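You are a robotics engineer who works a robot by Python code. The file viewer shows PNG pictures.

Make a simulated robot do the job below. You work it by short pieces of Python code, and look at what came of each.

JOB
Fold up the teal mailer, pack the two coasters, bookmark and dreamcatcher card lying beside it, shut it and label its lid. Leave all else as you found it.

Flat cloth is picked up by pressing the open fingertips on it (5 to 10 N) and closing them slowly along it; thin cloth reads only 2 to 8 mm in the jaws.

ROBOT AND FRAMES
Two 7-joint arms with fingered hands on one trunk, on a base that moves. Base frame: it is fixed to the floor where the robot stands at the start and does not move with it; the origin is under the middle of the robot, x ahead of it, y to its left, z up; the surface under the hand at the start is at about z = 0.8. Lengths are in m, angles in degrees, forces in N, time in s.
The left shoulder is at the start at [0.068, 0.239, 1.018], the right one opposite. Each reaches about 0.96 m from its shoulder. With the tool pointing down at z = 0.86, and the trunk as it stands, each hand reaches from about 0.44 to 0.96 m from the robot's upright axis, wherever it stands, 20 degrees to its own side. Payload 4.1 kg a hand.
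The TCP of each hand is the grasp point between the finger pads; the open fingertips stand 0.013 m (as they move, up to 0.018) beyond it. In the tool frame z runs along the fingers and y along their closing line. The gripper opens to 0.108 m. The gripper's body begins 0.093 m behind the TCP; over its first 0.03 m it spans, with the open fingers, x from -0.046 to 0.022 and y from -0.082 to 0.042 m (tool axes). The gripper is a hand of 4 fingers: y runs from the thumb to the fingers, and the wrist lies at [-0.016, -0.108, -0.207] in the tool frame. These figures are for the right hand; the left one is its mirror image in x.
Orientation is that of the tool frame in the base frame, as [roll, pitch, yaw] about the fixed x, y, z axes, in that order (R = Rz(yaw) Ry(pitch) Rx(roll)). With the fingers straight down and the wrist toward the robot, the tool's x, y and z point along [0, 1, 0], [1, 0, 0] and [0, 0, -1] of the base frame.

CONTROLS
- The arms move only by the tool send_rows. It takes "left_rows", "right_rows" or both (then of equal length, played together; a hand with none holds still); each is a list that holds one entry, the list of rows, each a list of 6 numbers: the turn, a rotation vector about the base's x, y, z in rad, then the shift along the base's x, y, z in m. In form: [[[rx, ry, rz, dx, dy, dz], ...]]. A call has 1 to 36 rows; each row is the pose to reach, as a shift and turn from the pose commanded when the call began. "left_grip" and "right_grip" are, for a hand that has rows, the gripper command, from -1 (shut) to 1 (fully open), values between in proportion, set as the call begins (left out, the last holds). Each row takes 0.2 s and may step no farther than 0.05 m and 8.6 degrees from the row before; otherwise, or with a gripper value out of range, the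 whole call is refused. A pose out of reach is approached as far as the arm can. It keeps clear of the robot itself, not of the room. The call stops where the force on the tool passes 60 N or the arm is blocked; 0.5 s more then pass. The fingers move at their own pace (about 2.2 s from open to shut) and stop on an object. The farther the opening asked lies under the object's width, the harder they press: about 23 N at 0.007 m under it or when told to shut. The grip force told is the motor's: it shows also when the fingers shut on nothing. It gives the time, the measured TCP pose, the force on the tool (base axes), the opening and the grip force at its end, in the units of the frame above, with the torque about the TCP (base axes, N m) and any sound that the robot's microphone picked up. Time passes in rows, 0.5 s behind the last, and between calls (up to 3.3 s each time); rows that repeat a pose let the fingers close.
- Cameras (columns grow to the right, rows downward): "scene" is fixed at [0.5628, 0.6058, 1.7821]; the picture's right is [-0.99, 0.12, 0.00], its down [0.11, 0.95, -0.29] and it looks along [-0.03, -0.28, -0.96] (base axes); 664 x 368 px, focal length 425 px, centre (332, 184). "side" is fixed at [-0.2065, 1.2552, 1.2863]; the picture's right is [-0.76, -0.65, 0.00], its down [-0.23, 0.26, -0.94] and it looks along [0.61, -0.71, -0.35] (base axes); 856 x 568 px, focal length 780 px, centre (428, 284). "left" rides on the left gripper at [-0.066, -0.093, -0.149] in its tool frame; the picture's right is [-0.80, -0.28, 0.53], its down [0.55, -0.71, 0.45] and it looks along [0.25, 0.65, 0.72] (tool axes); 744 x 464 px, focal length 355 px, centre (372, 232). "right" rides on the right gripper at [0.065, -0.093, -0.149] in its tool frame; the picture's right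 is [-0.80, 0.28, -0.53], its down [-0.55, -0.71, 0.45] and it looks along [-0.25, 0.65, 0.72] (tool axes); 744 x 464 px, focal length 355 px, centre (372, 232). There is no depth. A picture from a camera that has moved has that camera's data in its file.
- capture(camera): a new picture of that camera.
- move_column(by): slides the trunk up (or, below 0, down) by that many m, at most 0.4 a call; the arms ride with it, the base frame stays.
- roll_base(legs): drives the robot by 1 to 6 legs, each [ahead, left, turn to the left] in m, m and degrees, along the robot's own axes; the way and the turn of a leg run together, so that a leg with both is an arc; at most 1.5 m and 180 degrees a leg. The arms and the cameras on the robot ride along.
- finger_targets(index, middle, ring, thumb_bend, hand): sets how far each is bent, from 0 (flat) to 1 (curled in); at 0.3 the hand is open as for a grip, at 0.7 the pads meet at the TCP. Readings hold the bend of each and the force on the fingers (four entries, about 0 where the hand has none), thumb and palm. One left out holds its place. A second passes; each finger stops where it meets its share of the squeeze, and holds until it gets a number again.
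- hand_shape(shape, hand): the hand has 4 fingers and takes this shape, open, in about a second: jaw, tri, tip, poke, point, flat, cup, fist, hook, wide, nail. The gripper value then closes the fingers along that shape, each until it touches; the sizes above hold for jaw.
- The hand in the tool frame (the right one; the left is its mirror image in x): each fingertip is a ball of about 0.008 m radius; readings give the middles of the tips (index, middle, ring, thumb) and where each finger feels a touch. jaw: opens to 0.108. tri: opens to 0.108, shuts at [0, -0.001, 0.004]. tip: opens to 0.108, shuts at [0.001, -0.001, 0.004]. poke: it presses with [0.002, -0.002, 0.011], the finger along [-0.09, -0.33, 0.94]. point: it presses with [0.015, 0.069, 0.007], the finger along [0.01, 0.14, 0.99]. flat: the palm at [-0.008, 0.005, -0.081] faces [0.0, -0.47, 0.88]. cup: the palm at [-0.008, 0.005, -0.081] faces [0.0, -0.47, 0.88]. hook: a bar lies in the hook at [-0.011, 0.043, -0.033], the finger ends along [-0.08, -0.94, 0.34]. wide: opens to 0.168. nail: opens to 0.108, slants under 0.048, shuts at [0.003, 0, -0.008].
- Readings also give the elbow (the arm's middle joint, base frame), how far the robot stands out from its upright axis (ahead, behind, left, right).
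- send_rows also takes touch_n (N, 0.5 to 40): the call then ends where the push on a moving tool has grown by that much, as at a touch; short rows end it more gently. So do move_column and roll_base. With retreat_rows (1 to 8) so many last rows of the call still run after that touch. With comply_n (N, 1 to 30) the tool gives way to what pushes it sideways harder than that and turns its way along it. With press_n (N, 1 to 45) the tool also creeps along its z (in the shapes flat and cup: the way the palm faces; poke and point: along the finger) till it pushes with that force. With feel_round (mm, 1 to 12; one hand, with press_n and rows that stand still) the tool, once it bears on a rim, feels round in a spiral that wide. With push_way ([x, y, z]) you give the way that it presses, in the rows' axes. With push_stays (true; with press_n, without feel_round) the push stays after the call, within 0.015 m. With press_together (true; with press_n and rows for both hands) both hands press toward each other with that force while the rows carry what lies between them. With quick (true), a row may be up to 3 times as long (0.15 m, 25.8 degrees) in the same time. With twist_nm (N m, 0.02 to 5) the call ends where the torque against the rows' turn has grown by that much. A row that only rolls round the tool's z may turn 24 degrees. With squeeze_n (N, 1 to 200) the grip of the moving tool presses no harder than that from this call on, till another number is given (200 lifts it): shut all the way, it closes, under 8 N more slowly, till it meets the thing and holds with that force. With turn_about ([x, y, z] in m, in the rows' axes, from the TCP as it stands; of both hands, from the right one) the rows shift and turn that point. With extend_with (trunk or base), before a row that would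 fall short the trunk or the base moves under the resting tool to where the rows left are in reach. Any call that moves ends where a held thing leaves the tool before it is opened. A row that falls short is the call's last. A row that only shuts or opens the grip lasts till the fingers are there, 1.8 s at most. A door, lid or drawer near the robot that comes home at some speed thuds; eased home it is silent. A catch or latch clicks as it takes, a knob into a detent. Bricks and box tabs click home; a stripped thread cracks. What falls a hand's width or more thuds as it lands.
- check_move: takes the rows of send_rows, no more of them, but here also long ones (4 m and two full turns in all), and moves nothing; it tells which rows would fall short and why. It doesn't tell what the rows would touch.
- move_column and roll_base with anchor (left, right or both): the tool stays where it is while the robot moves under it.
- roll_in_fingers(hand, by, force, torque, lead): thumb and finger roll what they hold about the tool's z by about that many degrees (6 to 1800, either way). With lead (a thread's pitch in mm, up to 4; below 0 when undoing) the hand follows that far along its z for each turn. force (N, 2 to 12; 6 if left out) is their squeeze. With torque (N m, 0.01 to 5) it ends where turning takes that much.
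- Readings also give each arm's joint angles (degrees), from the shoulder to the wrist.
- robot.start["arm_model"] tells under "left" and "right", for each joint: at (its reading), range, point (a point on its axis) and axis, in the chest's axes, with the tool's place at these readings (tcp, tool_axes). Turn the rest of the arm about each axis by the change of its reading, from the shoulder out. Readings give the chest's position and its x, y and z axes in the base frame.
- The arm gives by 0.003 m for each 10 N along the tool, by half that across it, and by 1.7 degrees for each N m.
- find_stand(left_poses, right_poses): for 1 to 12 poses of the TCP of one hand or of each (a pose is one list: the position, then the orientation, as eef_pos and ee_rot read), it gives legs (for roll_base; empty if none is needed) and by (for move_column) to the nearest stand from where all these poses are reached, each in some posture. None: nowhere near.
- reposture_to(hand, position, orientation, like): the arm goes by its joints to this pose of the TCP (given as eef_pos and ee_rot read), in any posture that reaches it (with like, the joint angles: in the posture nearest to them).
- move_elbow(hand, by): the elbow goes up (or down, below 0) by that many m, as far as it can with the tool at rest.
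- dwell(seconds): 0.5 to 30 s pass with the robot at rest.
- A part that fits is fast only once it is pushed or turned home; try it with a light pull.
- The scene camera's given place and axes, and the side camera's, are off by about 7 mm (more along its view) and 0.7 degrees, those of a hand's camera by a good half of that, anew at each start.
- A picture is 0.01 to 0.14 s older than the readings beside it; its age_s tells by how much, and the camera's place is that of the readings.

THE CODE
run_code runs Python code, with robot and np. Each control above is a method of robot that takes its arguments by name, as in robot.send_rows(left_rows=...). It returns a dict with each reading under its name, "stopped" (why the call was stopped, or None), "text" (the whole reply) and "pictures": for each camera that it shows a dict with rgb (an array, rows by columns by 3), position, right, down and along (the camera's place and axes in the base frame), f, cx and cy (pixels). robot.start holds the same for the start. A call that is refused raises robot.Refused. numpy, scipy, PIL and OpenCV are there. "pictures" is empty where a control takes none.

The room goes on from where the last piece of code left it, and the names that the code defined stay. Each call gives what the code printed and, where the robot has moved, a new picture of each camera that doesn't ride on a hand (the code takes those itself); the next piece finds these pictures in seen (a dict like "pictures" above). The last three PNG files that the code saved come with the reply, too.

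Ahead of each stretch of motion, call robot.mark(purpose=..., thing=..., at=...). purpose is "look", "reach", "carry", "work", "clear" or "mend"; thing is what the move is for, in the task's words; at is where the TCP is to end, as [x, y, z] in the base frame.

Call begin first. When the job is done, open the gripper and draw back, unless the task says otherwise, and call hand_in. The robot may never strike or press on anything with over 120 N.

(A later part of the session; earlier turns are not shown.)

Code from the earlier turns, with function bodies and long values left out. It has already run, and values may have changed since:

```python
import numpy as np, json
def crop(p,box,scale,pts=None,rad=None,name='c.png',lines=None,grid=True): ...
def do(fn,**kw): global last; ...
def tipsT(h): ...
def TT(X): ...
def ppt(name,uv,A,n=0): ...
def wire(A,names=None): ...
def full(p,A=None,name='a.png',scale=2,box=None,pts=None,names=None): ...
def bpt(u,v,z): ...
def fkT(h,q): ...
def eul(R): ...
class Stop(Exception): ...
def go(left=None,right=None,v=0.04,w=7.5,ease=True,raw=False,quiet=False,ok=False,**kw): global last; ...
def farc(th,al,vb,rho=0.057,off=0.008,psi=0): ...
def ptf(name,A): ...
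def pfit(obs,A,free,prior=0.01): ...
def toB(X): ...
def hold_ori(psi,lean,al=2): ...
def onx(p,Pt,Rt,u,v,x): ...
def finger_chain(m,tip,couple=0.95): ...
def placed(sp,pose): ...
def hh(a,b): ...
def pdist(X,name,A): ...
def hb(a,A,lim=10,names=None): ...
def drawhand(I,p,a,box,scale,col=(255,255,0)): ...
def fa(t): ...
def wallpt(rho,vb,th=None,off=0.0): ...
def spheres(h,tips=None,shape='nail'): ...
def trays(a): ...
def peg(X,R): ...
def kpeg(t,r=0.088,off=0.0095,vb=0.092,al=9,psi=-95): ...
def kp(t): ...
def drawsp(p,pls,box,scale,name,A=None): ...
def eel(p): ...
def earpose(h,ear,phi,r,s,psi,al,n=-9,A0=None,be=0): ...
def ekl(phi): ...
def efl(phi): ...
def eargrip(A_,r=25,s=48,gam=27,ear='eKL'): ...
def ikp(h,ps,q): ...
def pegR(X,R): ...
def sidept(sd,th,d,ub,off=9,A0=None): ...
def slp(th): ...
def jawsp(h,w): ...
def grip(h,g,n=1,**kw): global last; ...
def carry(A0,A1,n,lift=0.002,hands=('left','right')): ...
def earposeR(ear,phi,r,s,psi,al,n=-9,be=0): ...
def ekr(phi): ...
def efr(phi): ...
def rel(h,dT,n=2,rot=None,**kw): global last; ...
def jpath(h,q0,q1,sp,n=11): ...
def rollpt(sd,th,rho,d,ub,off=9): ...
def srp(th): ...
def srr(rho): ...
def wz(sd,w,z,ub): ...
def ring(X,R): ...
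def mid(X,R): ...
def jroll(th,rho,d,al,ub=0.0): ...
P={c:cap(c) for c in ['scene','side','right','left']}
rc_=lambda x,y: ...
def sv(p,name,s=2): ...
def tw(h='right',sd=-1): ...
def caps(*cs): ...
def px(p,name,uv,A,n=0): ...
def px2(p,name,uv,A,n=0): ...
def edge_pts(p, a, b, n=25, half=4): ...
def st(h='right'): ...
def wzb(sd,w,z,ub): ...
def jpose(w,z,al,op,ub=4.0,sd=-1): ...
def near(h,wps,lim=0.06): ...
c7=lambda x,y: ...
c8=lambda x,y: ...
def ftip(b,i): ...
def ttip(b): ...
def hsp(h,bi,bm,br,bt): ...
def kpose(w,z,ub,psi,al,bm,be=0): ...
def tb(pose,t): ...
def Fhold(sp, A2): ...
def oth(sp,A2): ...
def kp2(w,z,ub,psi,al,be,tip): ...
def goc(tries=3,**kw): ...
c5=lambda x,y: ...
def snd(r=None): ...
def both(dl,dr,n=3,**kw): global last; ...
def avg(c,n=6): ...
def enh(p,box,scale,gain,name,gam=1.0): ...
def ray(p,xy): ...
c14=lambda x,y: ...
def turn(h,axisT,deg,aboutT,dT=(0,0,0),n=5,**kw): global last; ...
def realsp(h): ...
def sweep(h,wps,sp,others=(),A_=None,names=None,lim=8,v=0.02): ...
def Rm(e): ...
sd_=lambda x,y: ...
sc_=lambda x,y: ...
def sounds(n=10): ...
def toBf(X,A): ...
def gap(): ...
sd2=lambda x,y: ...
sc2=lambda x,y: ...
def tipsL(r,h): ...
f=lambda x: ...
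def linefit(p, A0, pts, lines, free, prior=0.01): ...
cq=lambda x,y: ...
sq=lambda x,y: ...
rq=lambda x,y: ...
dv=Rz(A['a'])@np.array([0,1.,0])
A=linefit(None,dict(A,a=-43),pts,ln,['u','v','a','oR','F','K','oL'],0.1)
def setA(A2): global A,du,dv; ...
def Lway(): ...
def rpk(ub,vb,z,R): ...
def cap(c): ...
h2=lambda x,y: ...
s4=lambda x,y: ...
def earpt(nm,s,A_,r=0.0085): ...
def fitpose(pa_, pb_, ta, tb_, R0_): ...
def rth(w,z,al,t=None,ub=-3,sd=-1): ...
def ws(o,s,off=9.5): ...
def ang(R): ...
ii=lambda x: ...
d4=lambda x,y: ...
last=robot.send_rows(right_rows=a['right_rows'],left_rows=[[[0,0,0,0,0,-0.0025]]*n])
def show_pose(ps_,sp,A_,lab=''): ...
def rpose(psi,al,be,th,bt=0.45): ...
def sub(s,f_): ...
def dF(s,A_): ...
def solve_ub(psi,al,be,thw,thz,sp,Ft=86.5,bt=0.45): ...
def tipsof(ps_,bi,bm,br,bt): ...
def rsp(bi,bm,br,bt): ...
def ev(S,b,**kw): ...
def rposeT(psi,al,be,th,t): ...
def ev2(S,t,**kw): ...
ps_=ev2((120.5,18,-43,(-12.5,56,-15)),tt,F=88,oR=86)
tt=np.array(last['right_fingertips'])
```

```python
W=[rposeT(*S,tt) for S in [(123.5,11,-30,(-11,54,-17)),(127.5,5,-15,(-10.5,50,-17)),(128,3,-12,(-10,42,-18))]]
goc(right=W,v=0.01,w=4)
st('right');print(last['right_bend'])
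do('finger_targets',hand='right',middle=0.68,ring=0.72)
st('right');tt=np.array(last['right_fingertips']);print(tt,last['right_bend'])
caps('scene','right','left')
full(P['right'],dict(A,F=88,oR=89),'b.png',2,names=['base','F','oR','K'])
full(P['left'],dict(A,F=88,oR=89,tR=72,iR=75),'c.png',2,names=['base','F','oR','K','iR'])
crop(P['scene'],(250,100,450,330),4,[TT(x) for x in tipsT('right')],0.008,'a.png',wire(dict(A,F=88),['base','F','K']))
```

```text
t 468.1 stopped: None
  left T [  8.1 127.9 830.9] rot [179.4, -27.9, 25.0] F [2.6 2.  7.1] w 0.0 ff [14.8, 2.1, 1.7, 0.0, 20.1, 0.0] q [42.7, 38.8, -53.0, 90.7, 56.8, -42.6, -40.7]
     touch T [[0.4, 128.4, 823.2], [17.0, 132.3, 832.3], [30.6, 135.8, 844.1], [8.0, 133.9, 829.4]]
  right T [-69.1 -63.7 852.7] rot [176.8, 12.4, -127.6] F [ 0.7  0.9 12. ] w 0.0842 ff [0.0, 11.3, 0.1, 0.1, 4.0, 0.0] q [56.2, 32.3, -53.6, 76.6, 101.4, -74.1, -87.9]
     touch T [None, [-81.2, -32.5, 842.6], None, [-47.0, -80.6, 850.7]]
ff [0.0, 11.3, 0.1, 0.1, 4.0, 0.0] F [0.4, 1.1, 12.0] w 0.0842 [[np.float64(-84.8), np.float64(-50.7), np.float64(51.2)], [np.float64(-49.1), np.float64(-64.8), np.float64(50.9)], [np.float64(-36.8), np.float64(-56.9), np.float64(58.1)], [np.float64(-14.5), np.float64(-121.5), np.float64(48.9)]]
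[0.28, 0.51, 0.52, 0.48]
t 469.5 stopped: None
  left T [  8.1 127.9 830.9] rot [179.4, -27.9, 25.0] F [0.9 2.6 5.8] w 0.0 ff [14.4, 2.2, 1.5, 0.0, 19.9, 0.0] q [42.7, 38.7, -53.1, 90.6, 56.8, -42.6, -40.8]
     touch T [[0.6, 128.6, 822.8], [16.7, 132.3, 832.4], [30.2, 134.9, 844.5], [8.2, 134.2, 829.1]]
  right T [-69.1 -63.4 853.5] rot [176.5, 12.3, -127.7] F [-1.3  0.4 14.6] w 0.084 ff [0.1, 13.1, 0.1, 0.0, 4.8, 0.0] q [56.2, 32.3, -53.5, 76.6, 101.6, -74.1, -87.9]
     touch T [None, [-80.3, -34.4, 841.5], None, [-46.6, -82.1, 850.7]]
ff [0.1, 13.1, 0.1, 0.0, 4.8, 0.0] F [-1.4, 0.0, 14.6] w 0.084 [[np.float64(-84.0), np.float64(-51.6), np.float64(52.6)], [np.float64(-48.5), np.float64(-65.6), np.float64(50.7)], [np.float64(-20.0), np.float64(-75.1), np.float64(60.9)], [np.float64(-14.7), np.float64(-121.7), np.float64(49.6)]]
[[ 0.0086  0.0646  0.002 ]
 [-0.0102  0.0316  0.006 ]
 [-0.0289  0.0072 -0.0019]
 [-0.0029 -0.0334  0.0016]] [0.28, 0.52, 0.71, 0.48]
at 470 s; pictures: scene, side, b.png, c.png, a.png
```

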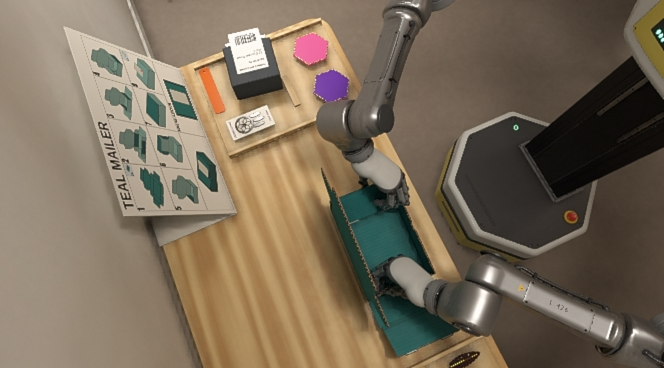

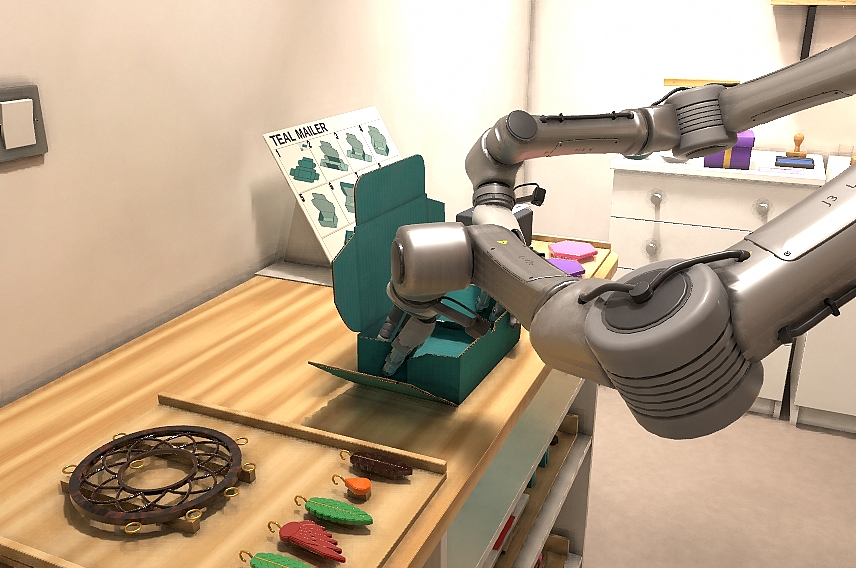

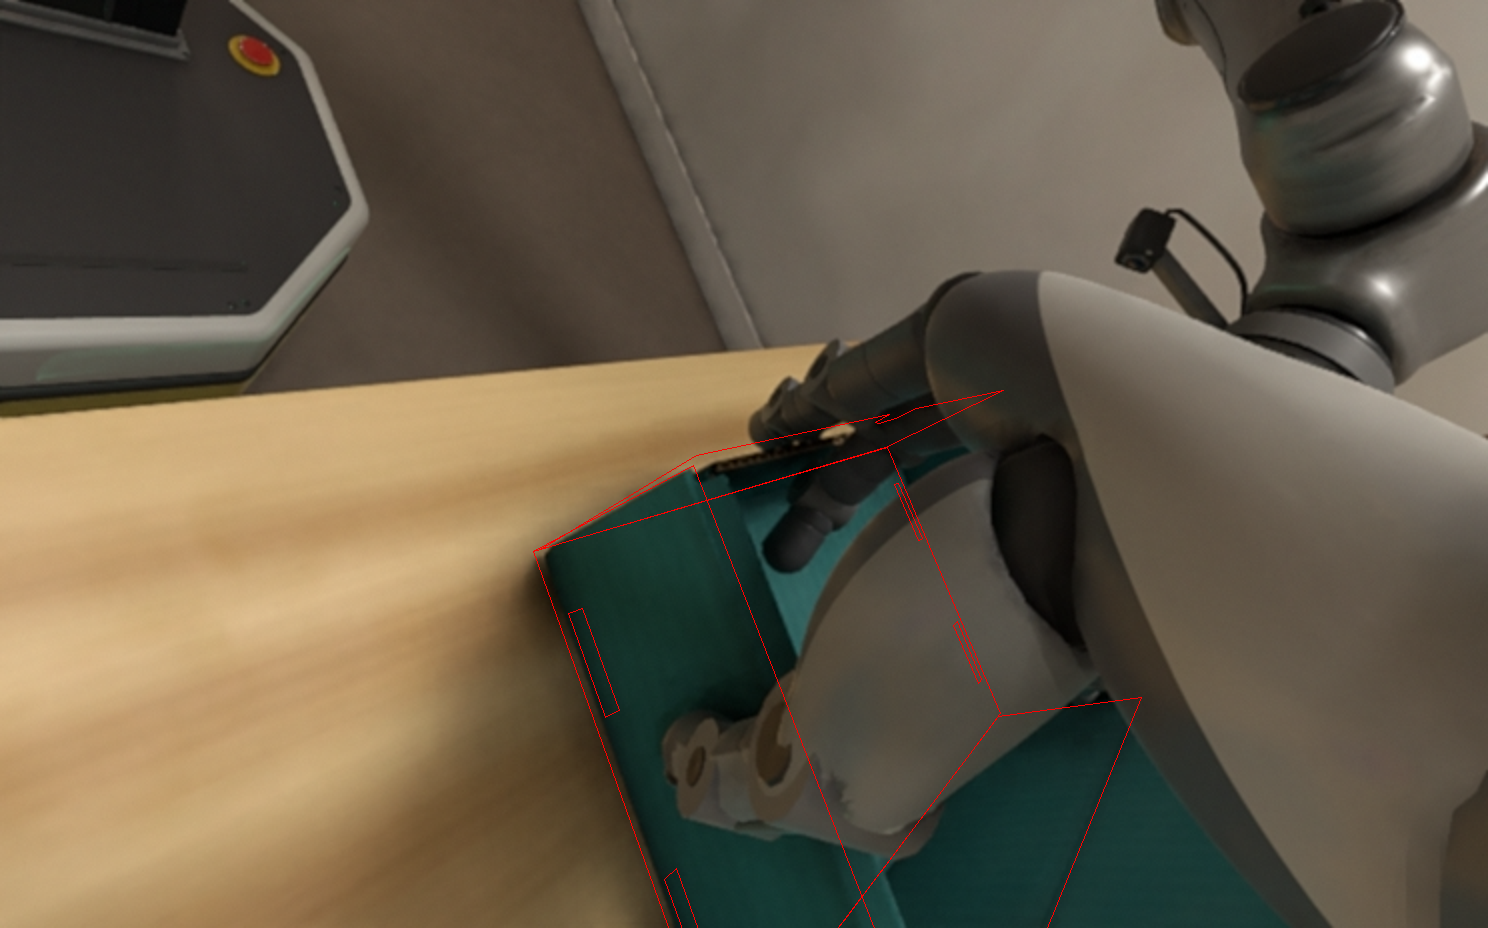

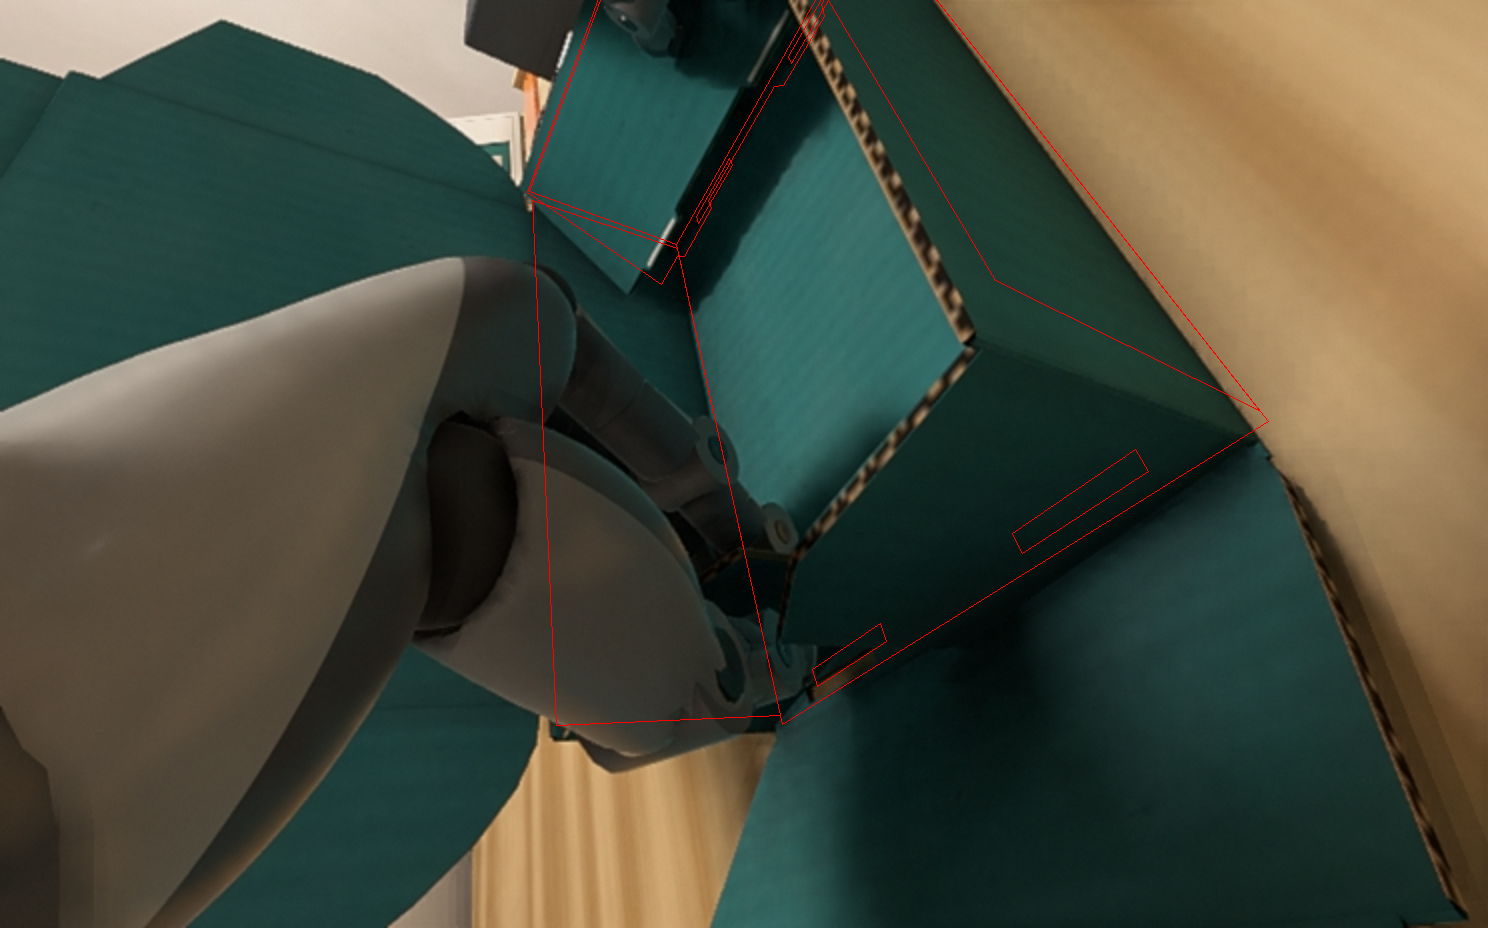

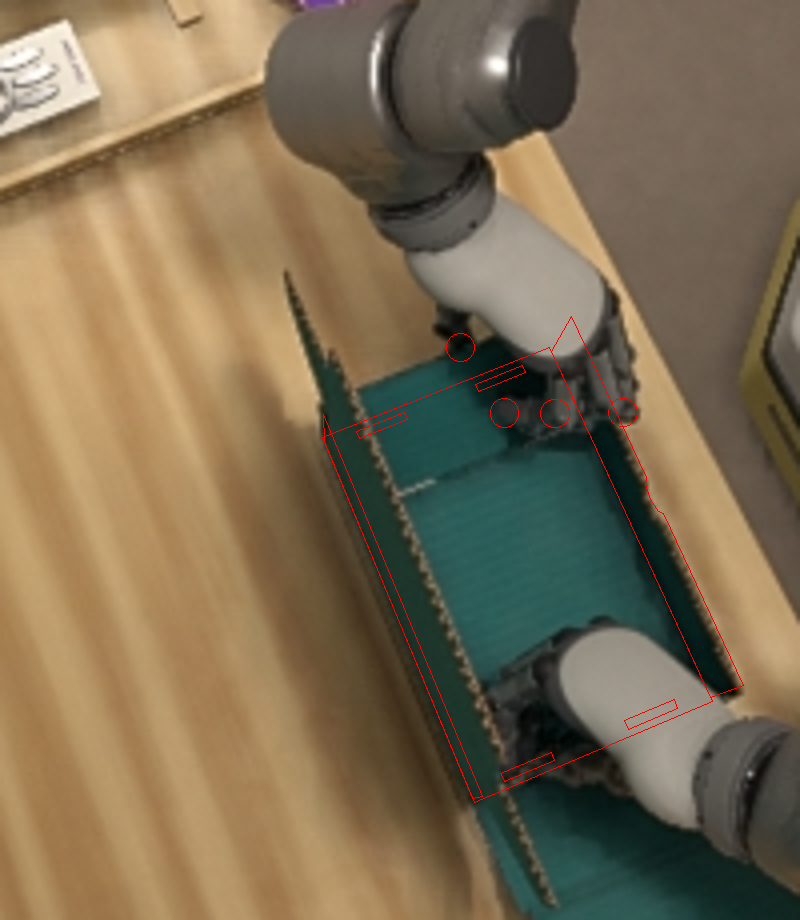

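```python
def avgp(c,n=4):
    ps=[cap(c) for _ in range(n)];p=dict(ps[0]);p['rgb']=np.mean([q['rgb'].astype(float) for q in ps],0);return p
pr=avgp('right');pl=avgp('left')
enh(pr,(310,195,450,315),9,3.0,'b.png',0.7)
enh(pl,(225,30,385,170),8,2.5,'c.png',0.75)
enh(pl,(300,0,460,110),8,3.0,'a.png',0.7)
```

```text
at 470 s; pictures: b.png, c.png, a.png
```

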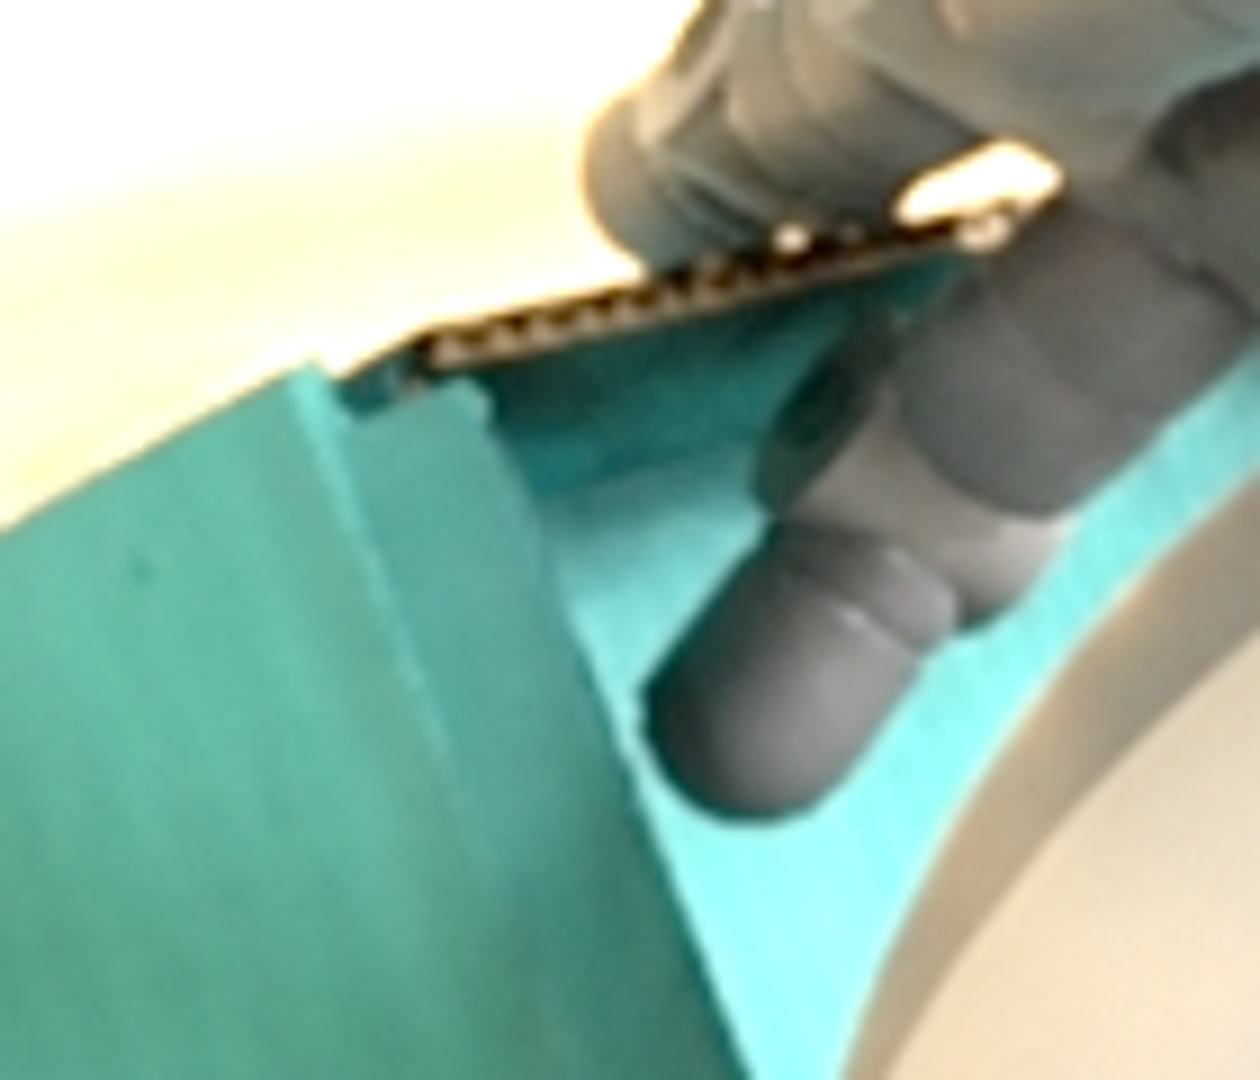

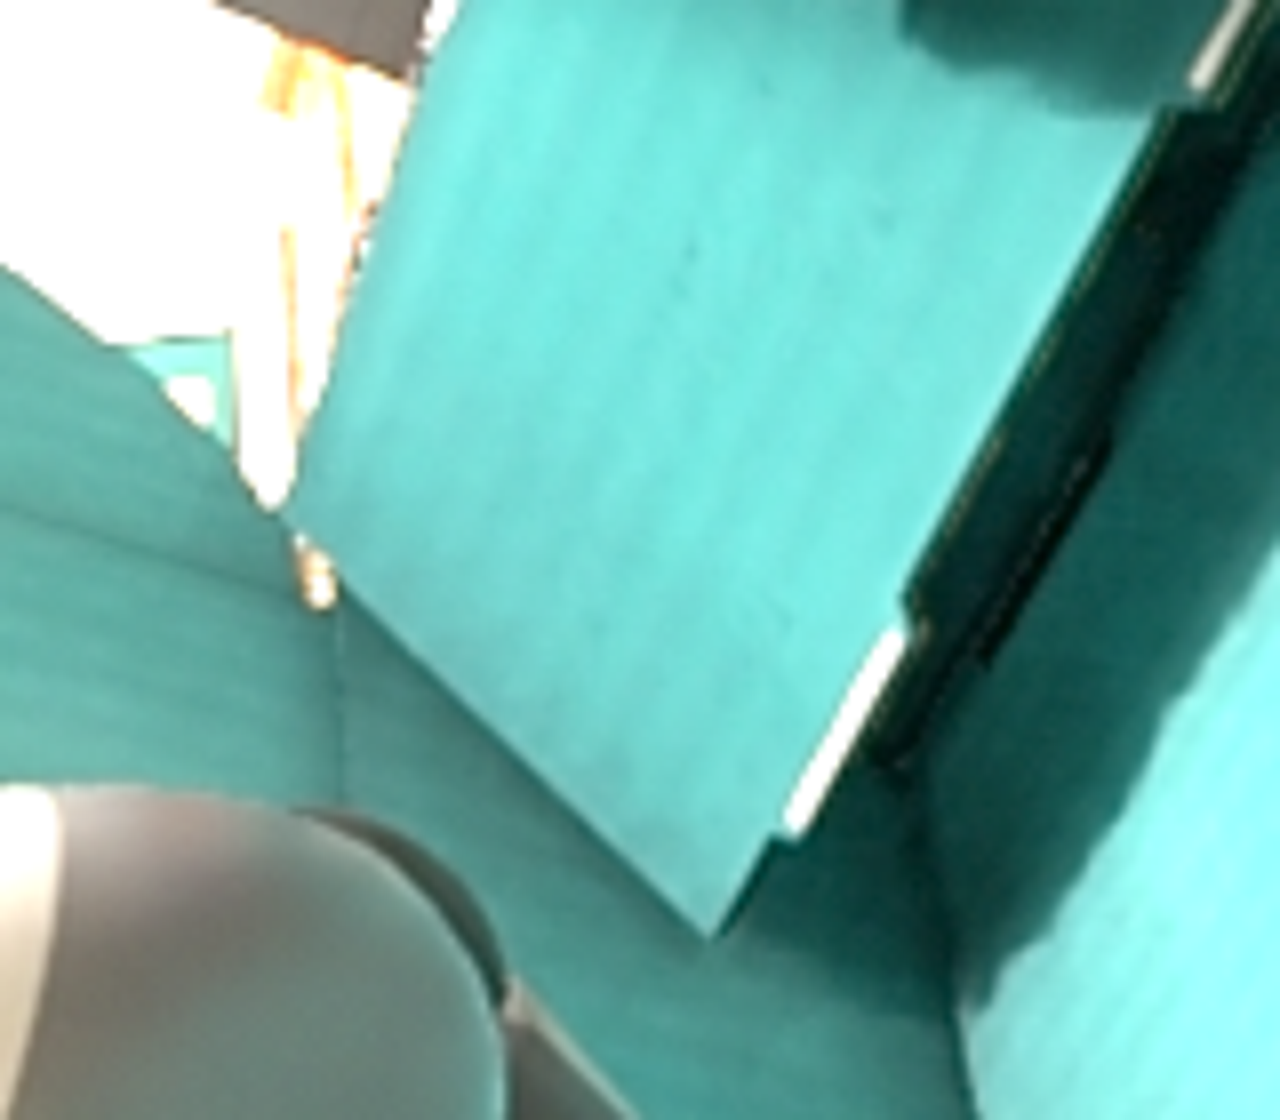

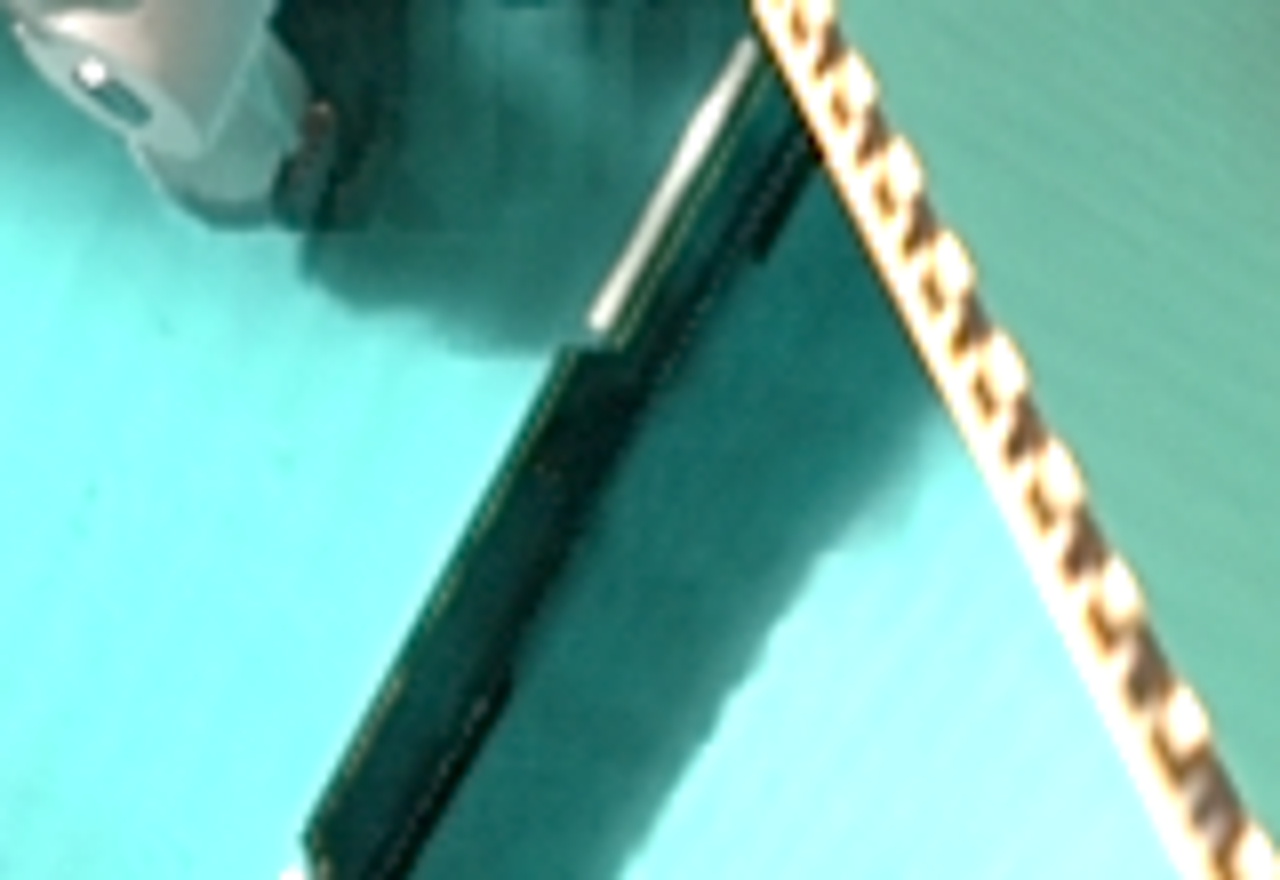

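```python
r9=lambda x,y:np.array([310+x/9,195+y/9]);l8=lambda x,y:np.array([225+x/8,30+y/8]);l8b=lambda x,y:np.array([300+x/8,y/8])
ptsR=[('base',(-74,-113),-1,h2(547,553),pr),('oR',(-74,-183),-1,r9(305,362),pr),('tR',(-70.5,-190),-1,r9(478,385),pr),('F',(-142.5,-110.5),0,r9(425,348),pr),('F',(-142.5,-11),0,r9(985,220),pr)]
ptsL=[('iR',(67.5,-256.5),-1.3,l8(710,938),pl),('iR',(70.5,-190),-1.3,l8(290,520),pl),('iR',(24,-256.5),-1.3,l8(903,598),pl),('iR',(-24,-256.5),-1.3,l8b(562,345),pl),('base',(72.5,-109),1.3,l8(905,770),pl),('F',(-142.5,110.5),0,h2(972,342),pl),('K',(142.5,110.5),0,h2(553,740),pl),('K',(142.5,-102.5),1.3,l8(337,608),pl)]
A2=linefit(None,dict(A,F=91,oR=89,tR=45,iR=85,K=90),pts=ptsR+ptsL,lines=[],free=['u','v','a','F','oR','tR','iR','K'],prior=0.05)
print(toBf(ppt('iR',(0,-256.5),A2),A2),toBf(ppt('iR',(0,-190),A2),A2),[toBf(x,A2) for x in tipsT('right')])
print(hb(realsp('right'),A2,10),hb(realsp('left'),A2,10))
full(pl,A2,'c.png',2,names=['base','F','oR','K','iR','tR','lid','eKL','eFL'])
```

```text
{'u': np.float64(-25.7), 'v': np.float64(36.2), 'a': np.float64(-2.5), 'F': np.float64(90.2), 'oR': np.float64(84.5), 'tR': np.float64(59.0), 'iR': np.float64(75.7), 'K': np.float64(90.1)} res [-1.1 -0.4 -0.2  0.6 -0.  -0.6 -0.2  0.3 30.7 -6.6  0.3  0.2 -1.3 -0.7
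 -0.3 -0.1  0.   1.8 -0.   0.1  0.1  0.2  0.6 -0.5 -0.   0.8]
[ 0.  50.5 31.8] [ 0.  -1.1 73.8] [array([-85.7,  57. ,  52.6]), array([-50.1,  43.4,  50.7]), array([-21.4,  34.2,  60.9]), array([-15.6, -12.4,  49.6])]
{'F': (3, 'i2'), 'eFR': (-2, 't3'), 'oR': (-1, 't3'), 'tR': (6, 't3'), 'iR': (2, 'm3')} {'eKL': (-4, 't3')}
at 470 s; pictures: c.png
```

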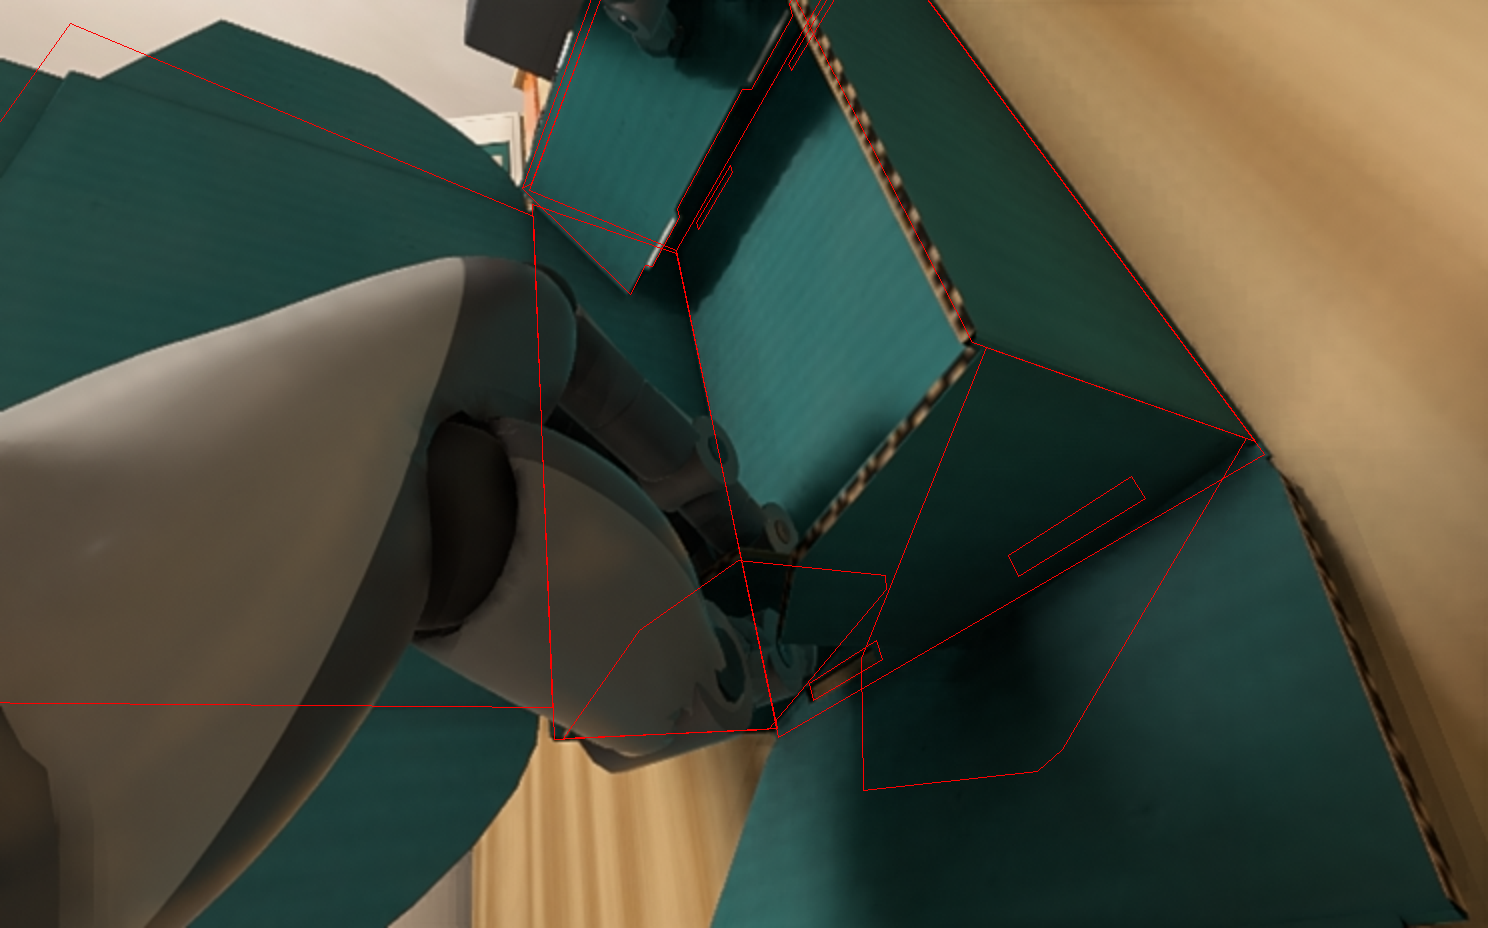

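```python
setA(A2)
do('finger_targets',hand='right',middle=0.54)
tt=np.array(last['right_fingertips']);st('right')
W=[ev2(S,tt) for S in [(129,10,-15,(-12,50,-16)),(129,10,-15,(-8,50,-16))]]
goc(right=W,v=0.005,w=4)
st('right');print(last['right_bend'])
pr=avgp('right',2);pl=avgp('left',2)
full(pr,dict(A,oR=90),'b.png',2,names=['base','F','oR','K','tR'])
full(pl,dict(A,oR=90,iR=60),'c.png',2,names=['base','F','oR','K','iR'])
```

```text
t 470.8 stopped: None
  left T [  7.9 127.8 830.9] rot [179.4, -27.9, 25.0] F [1.4 2.6 6.2] w 0.0 ff [14.8, 2.2, 1.4, 0.0, 20.2, 0.1] q [42.7, 38.7, -53.1, 90.7, 56.8, -42.6, -40.7]
     touch T [[0.8, 129.4, 823.1], [16.4, 132.3, 832.2], [29.9, 136.2, 844.3], [8.5, 134.2, 828.7]]
  right T [-69.4 -62.8 852. ] rot [176.9, 12.2, -127.4] F [-1.3  1.5 10.4] w 0.0845 ff [0.5, 6.4, 4.2, 0.0, 4.7, 0.0] q [56.2, 32.3, -53.7, 76.7, 101.2, -74.0, -87.8]
     touch T [[-105.9, -25.1, 869.9], [-78.4, -32.1, 841.2], [-51.5, -47.3, 851.4], [-46.4, -81.7, 850.2]]
ff [0.5, 6.4, 4.2, 0.0, 4.7, 0.0] F [-1.7, 1.1, 10.4] w 0.0845 [[np.float64(-86.1), np.float64(-55.5), np.float64(50.6)], [np.float64(-48.5), np.float64(-68.5), np.float64(50.1)], [np.float64(-21.4), np.float64(-80.8), np.float64(59.3)], [np.float64(-15.8), np.float64(-125.2), np.float64(47.8)]]
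(129, 10, -15, (-12, 50, -16)) Fhold 85.0 idx {} oth {'eFR': (-2, 't3'), 'oR': (-1, 't3')} L 110
     [[-88.8, 53.8, 63.6], [-50.7, 42.6, 60.2], [-22.8, 30.4, 67.1], [-16.0, -12.0, 50.0]] cam [-0.076 -0.222  0.972]
(129, 10, -15, (-8, 50, -16)) Fhold 85.0 idx {} oth {'eFR': (-6, 't3'), 'oR': (-5, 't3'), 'tR': (4, 't3')} L 106
     [[-88.8, 57.8, 63.6], [-50.7, 46.6, 60.2], [-22.8, 34.4, 67.1], [-16.0, -8.0, 50.0]] cam [-0.076 -0.218  0.972]
t 472.3 stopped: None
  left T [  7.8 127.1 831. ] rot [179.4, -27.9, 25.1] F [-0.1  3.   6.4] w 0.0 ff [15.3, 1.8, 1.1, 0.1, 20.6, 0.1] q [42.6, 38.8, -53.0, 90.8, 56.6, -42.6, -40.6]
     touch T [[0.5, 128.0, 823.2], [16.8, 132.0, 832.4], [30.7, 135.6, 843.8], [7.9, 132.7, 829.3]]
  right T [-69.8 -64.2 852.6] rot [170.3, 14.6, -127.0] F [-1.8 -5.3  4.3] w 0.0845 ff [2.1, 0.0, 0.9, 0.0, 7.2, 0.0] q [55.3, 31.7, -50.9, 72.0, 107.6, -76.4, -95.9]
     touch T [[-109.0, -29.5, 869.2], None, [-52.4, -49.3, 854.8], [-45.9, -82.4, 847.8]]
ff [2.1, 0.0, 0.9, 0.0, 7.2, 0.0] F [-0.2, -5.6, 4.3] w 0.0845 [[np.float64(-88.0), np.float64(-57.9), np.float64(58.7)], [np.float64(-51.8), np.float64(-74.3), np.float64(54.5)], [np.float64(-21.8), np.float64(-83.4), np.float64(63.1)], [np.float64(-16.0), np.float64(-124.6), np.float64(45.5)]]
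[0.27, 0.54, 0.72, 0.48]
at 472 s; pictures: scene, side, b.png, c.png
```

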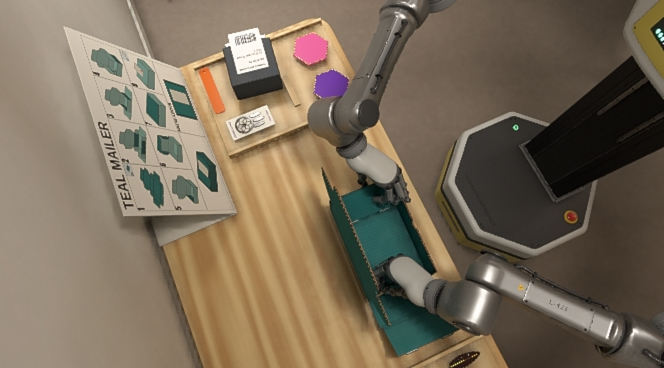

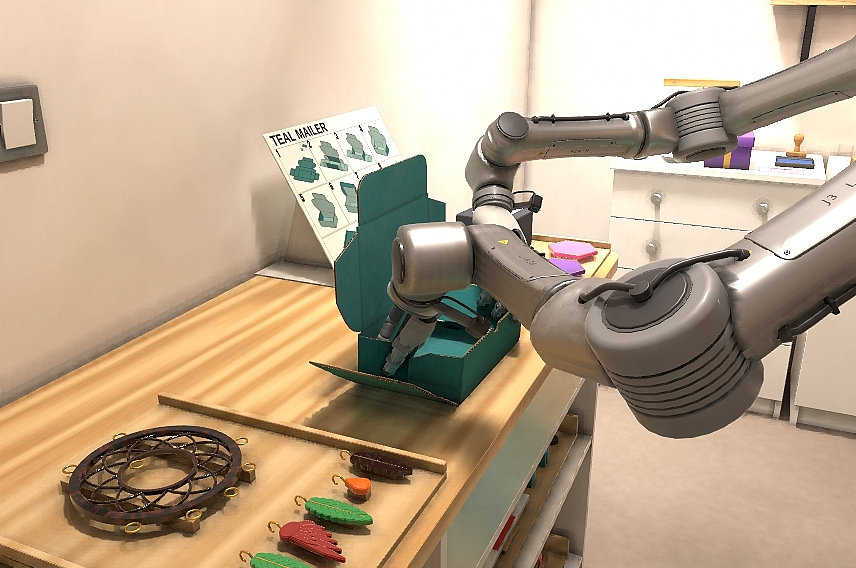

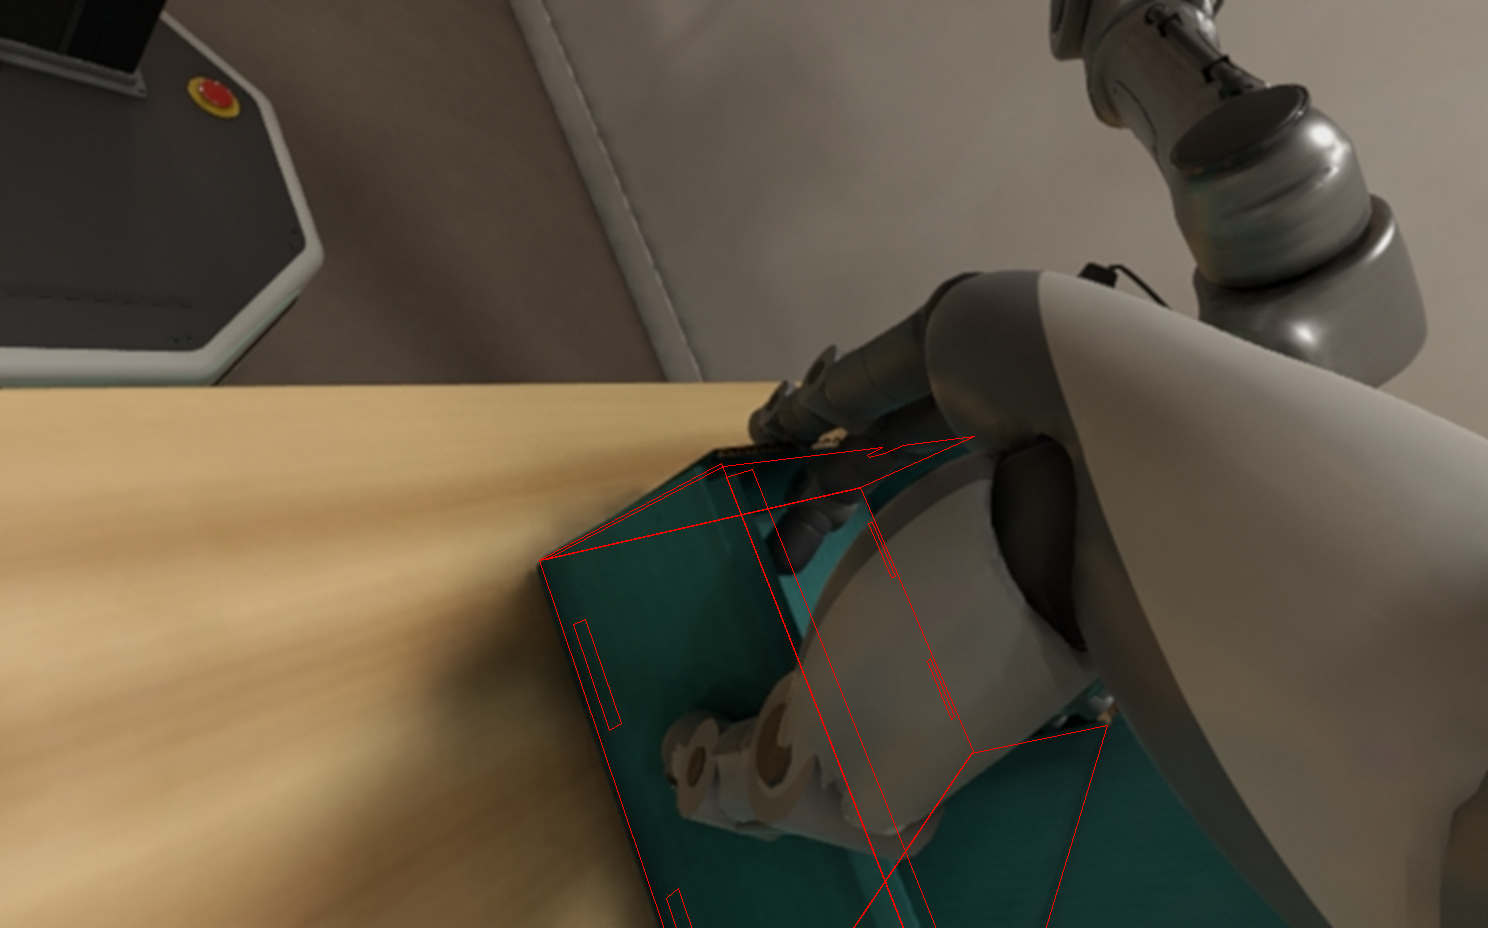

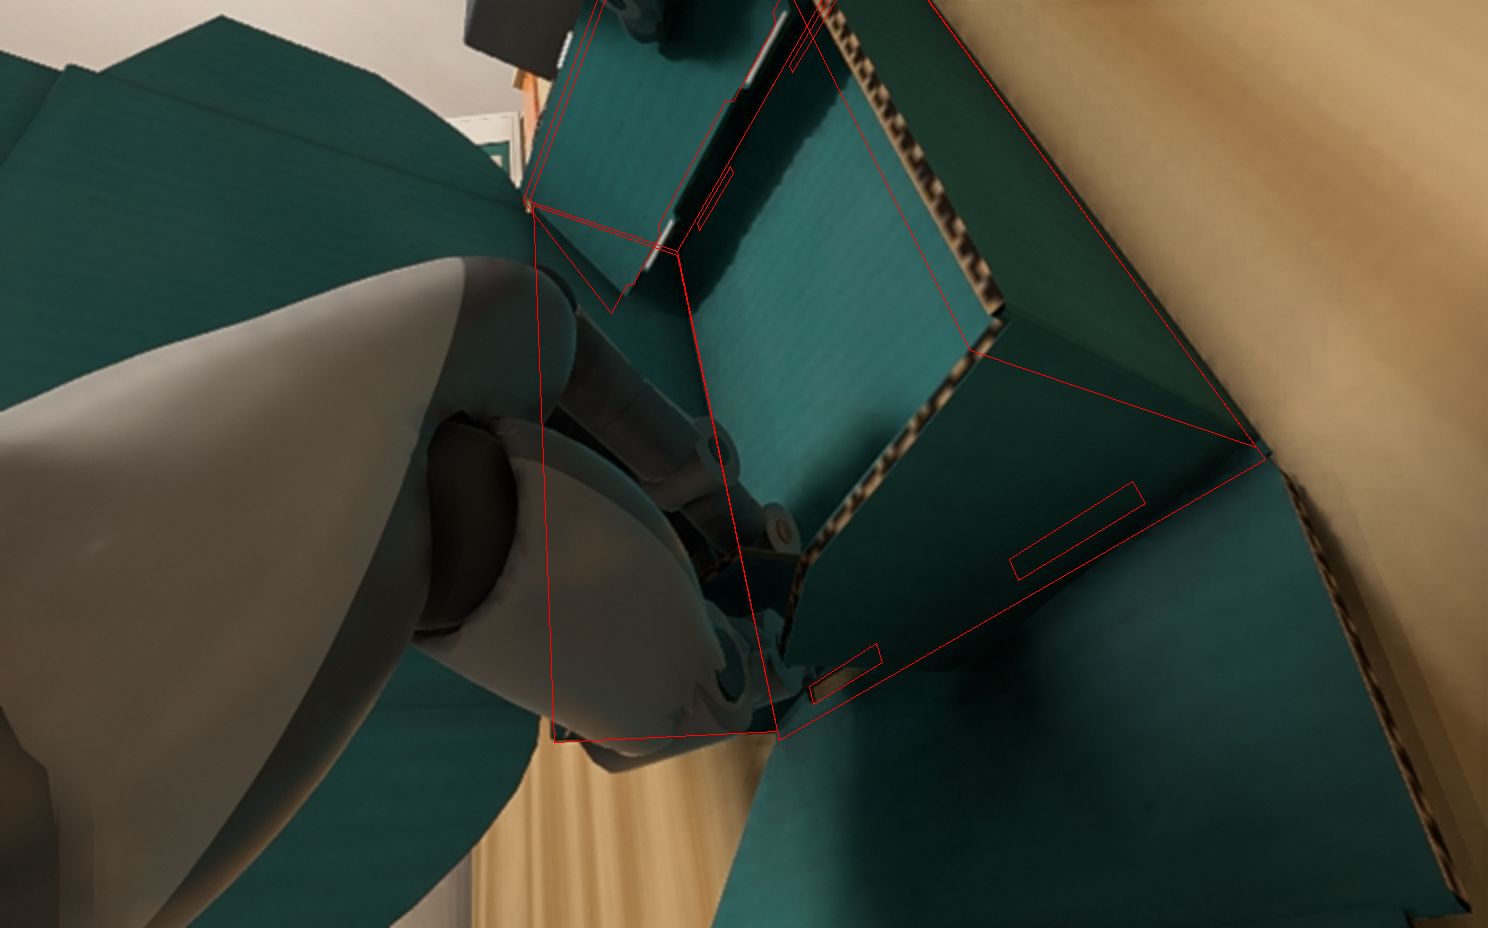

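```python
turn('left',dv,3,bpt(0.074,0.1,0.801),dT=(0,0,-0.001),n=3)
st('right')
pr=avgp('right',2);pl=avgp('left',2)
full(pr,dict(A,oR=90),'b.png',2,names=['base','F','oR','K','tR'])
full(pl,dict(A,oR=90,iR=70,K=87),'c.png',2,names=['base','F','oR','K','iR'])
```

```text
t 473.5 stopped: None
  left T [  9.8 129.3 830.6] rot [180.0, -25.0, 24.8] F [1.  2.  3.6] w 0.0 ff [14.9, 1.5, 1.2, 0.0, 19.8, 0.0] q [44.4, 38.6, -53.4, 89.2, 60.5, -44.5, -41.4]
     touch T [[3.2, 130.3, 823.2], [18.8, 134.1, 831.5], [33.0, 137.3, 843.3], [9.7, 135.5, 828.0]]
  right T [-69.1 -63.4 852.9] rot [170.3, 14.6, -126.9] F [-0.6 -4.5  3.5] w 0.0844 ff [0.8, 0.5, 0.0, 0.0, 5.0, 0.0] q [55.3, 31.6, -50.9, 72.0, 107.6, -76.3, -95.9]
     touch T [[-107.7, -27.7, 870.6], [-81.2, -35.3, 846.3], None, [-45.9, -80.9, 847.0]]
ff [0.8, 0.5, 0.0, 0.0, 5.0, 0.0] F [0.7, -4.5, 3.5] w 0.0844 [[np.float64(-87.4), np.float64(-57.1), np.float64(59.0)], [np.float64(-50.0), np.float64(-71.9), np.float64(54.1)], [np.float64(-21.4), np.float64(-81.5), np.float64(61.7)], [np.float64(-15.4), np.float64(-123.6), np.float64(45.8)]]
at 474 s; pictures: scene, side, b.png, c.png
```

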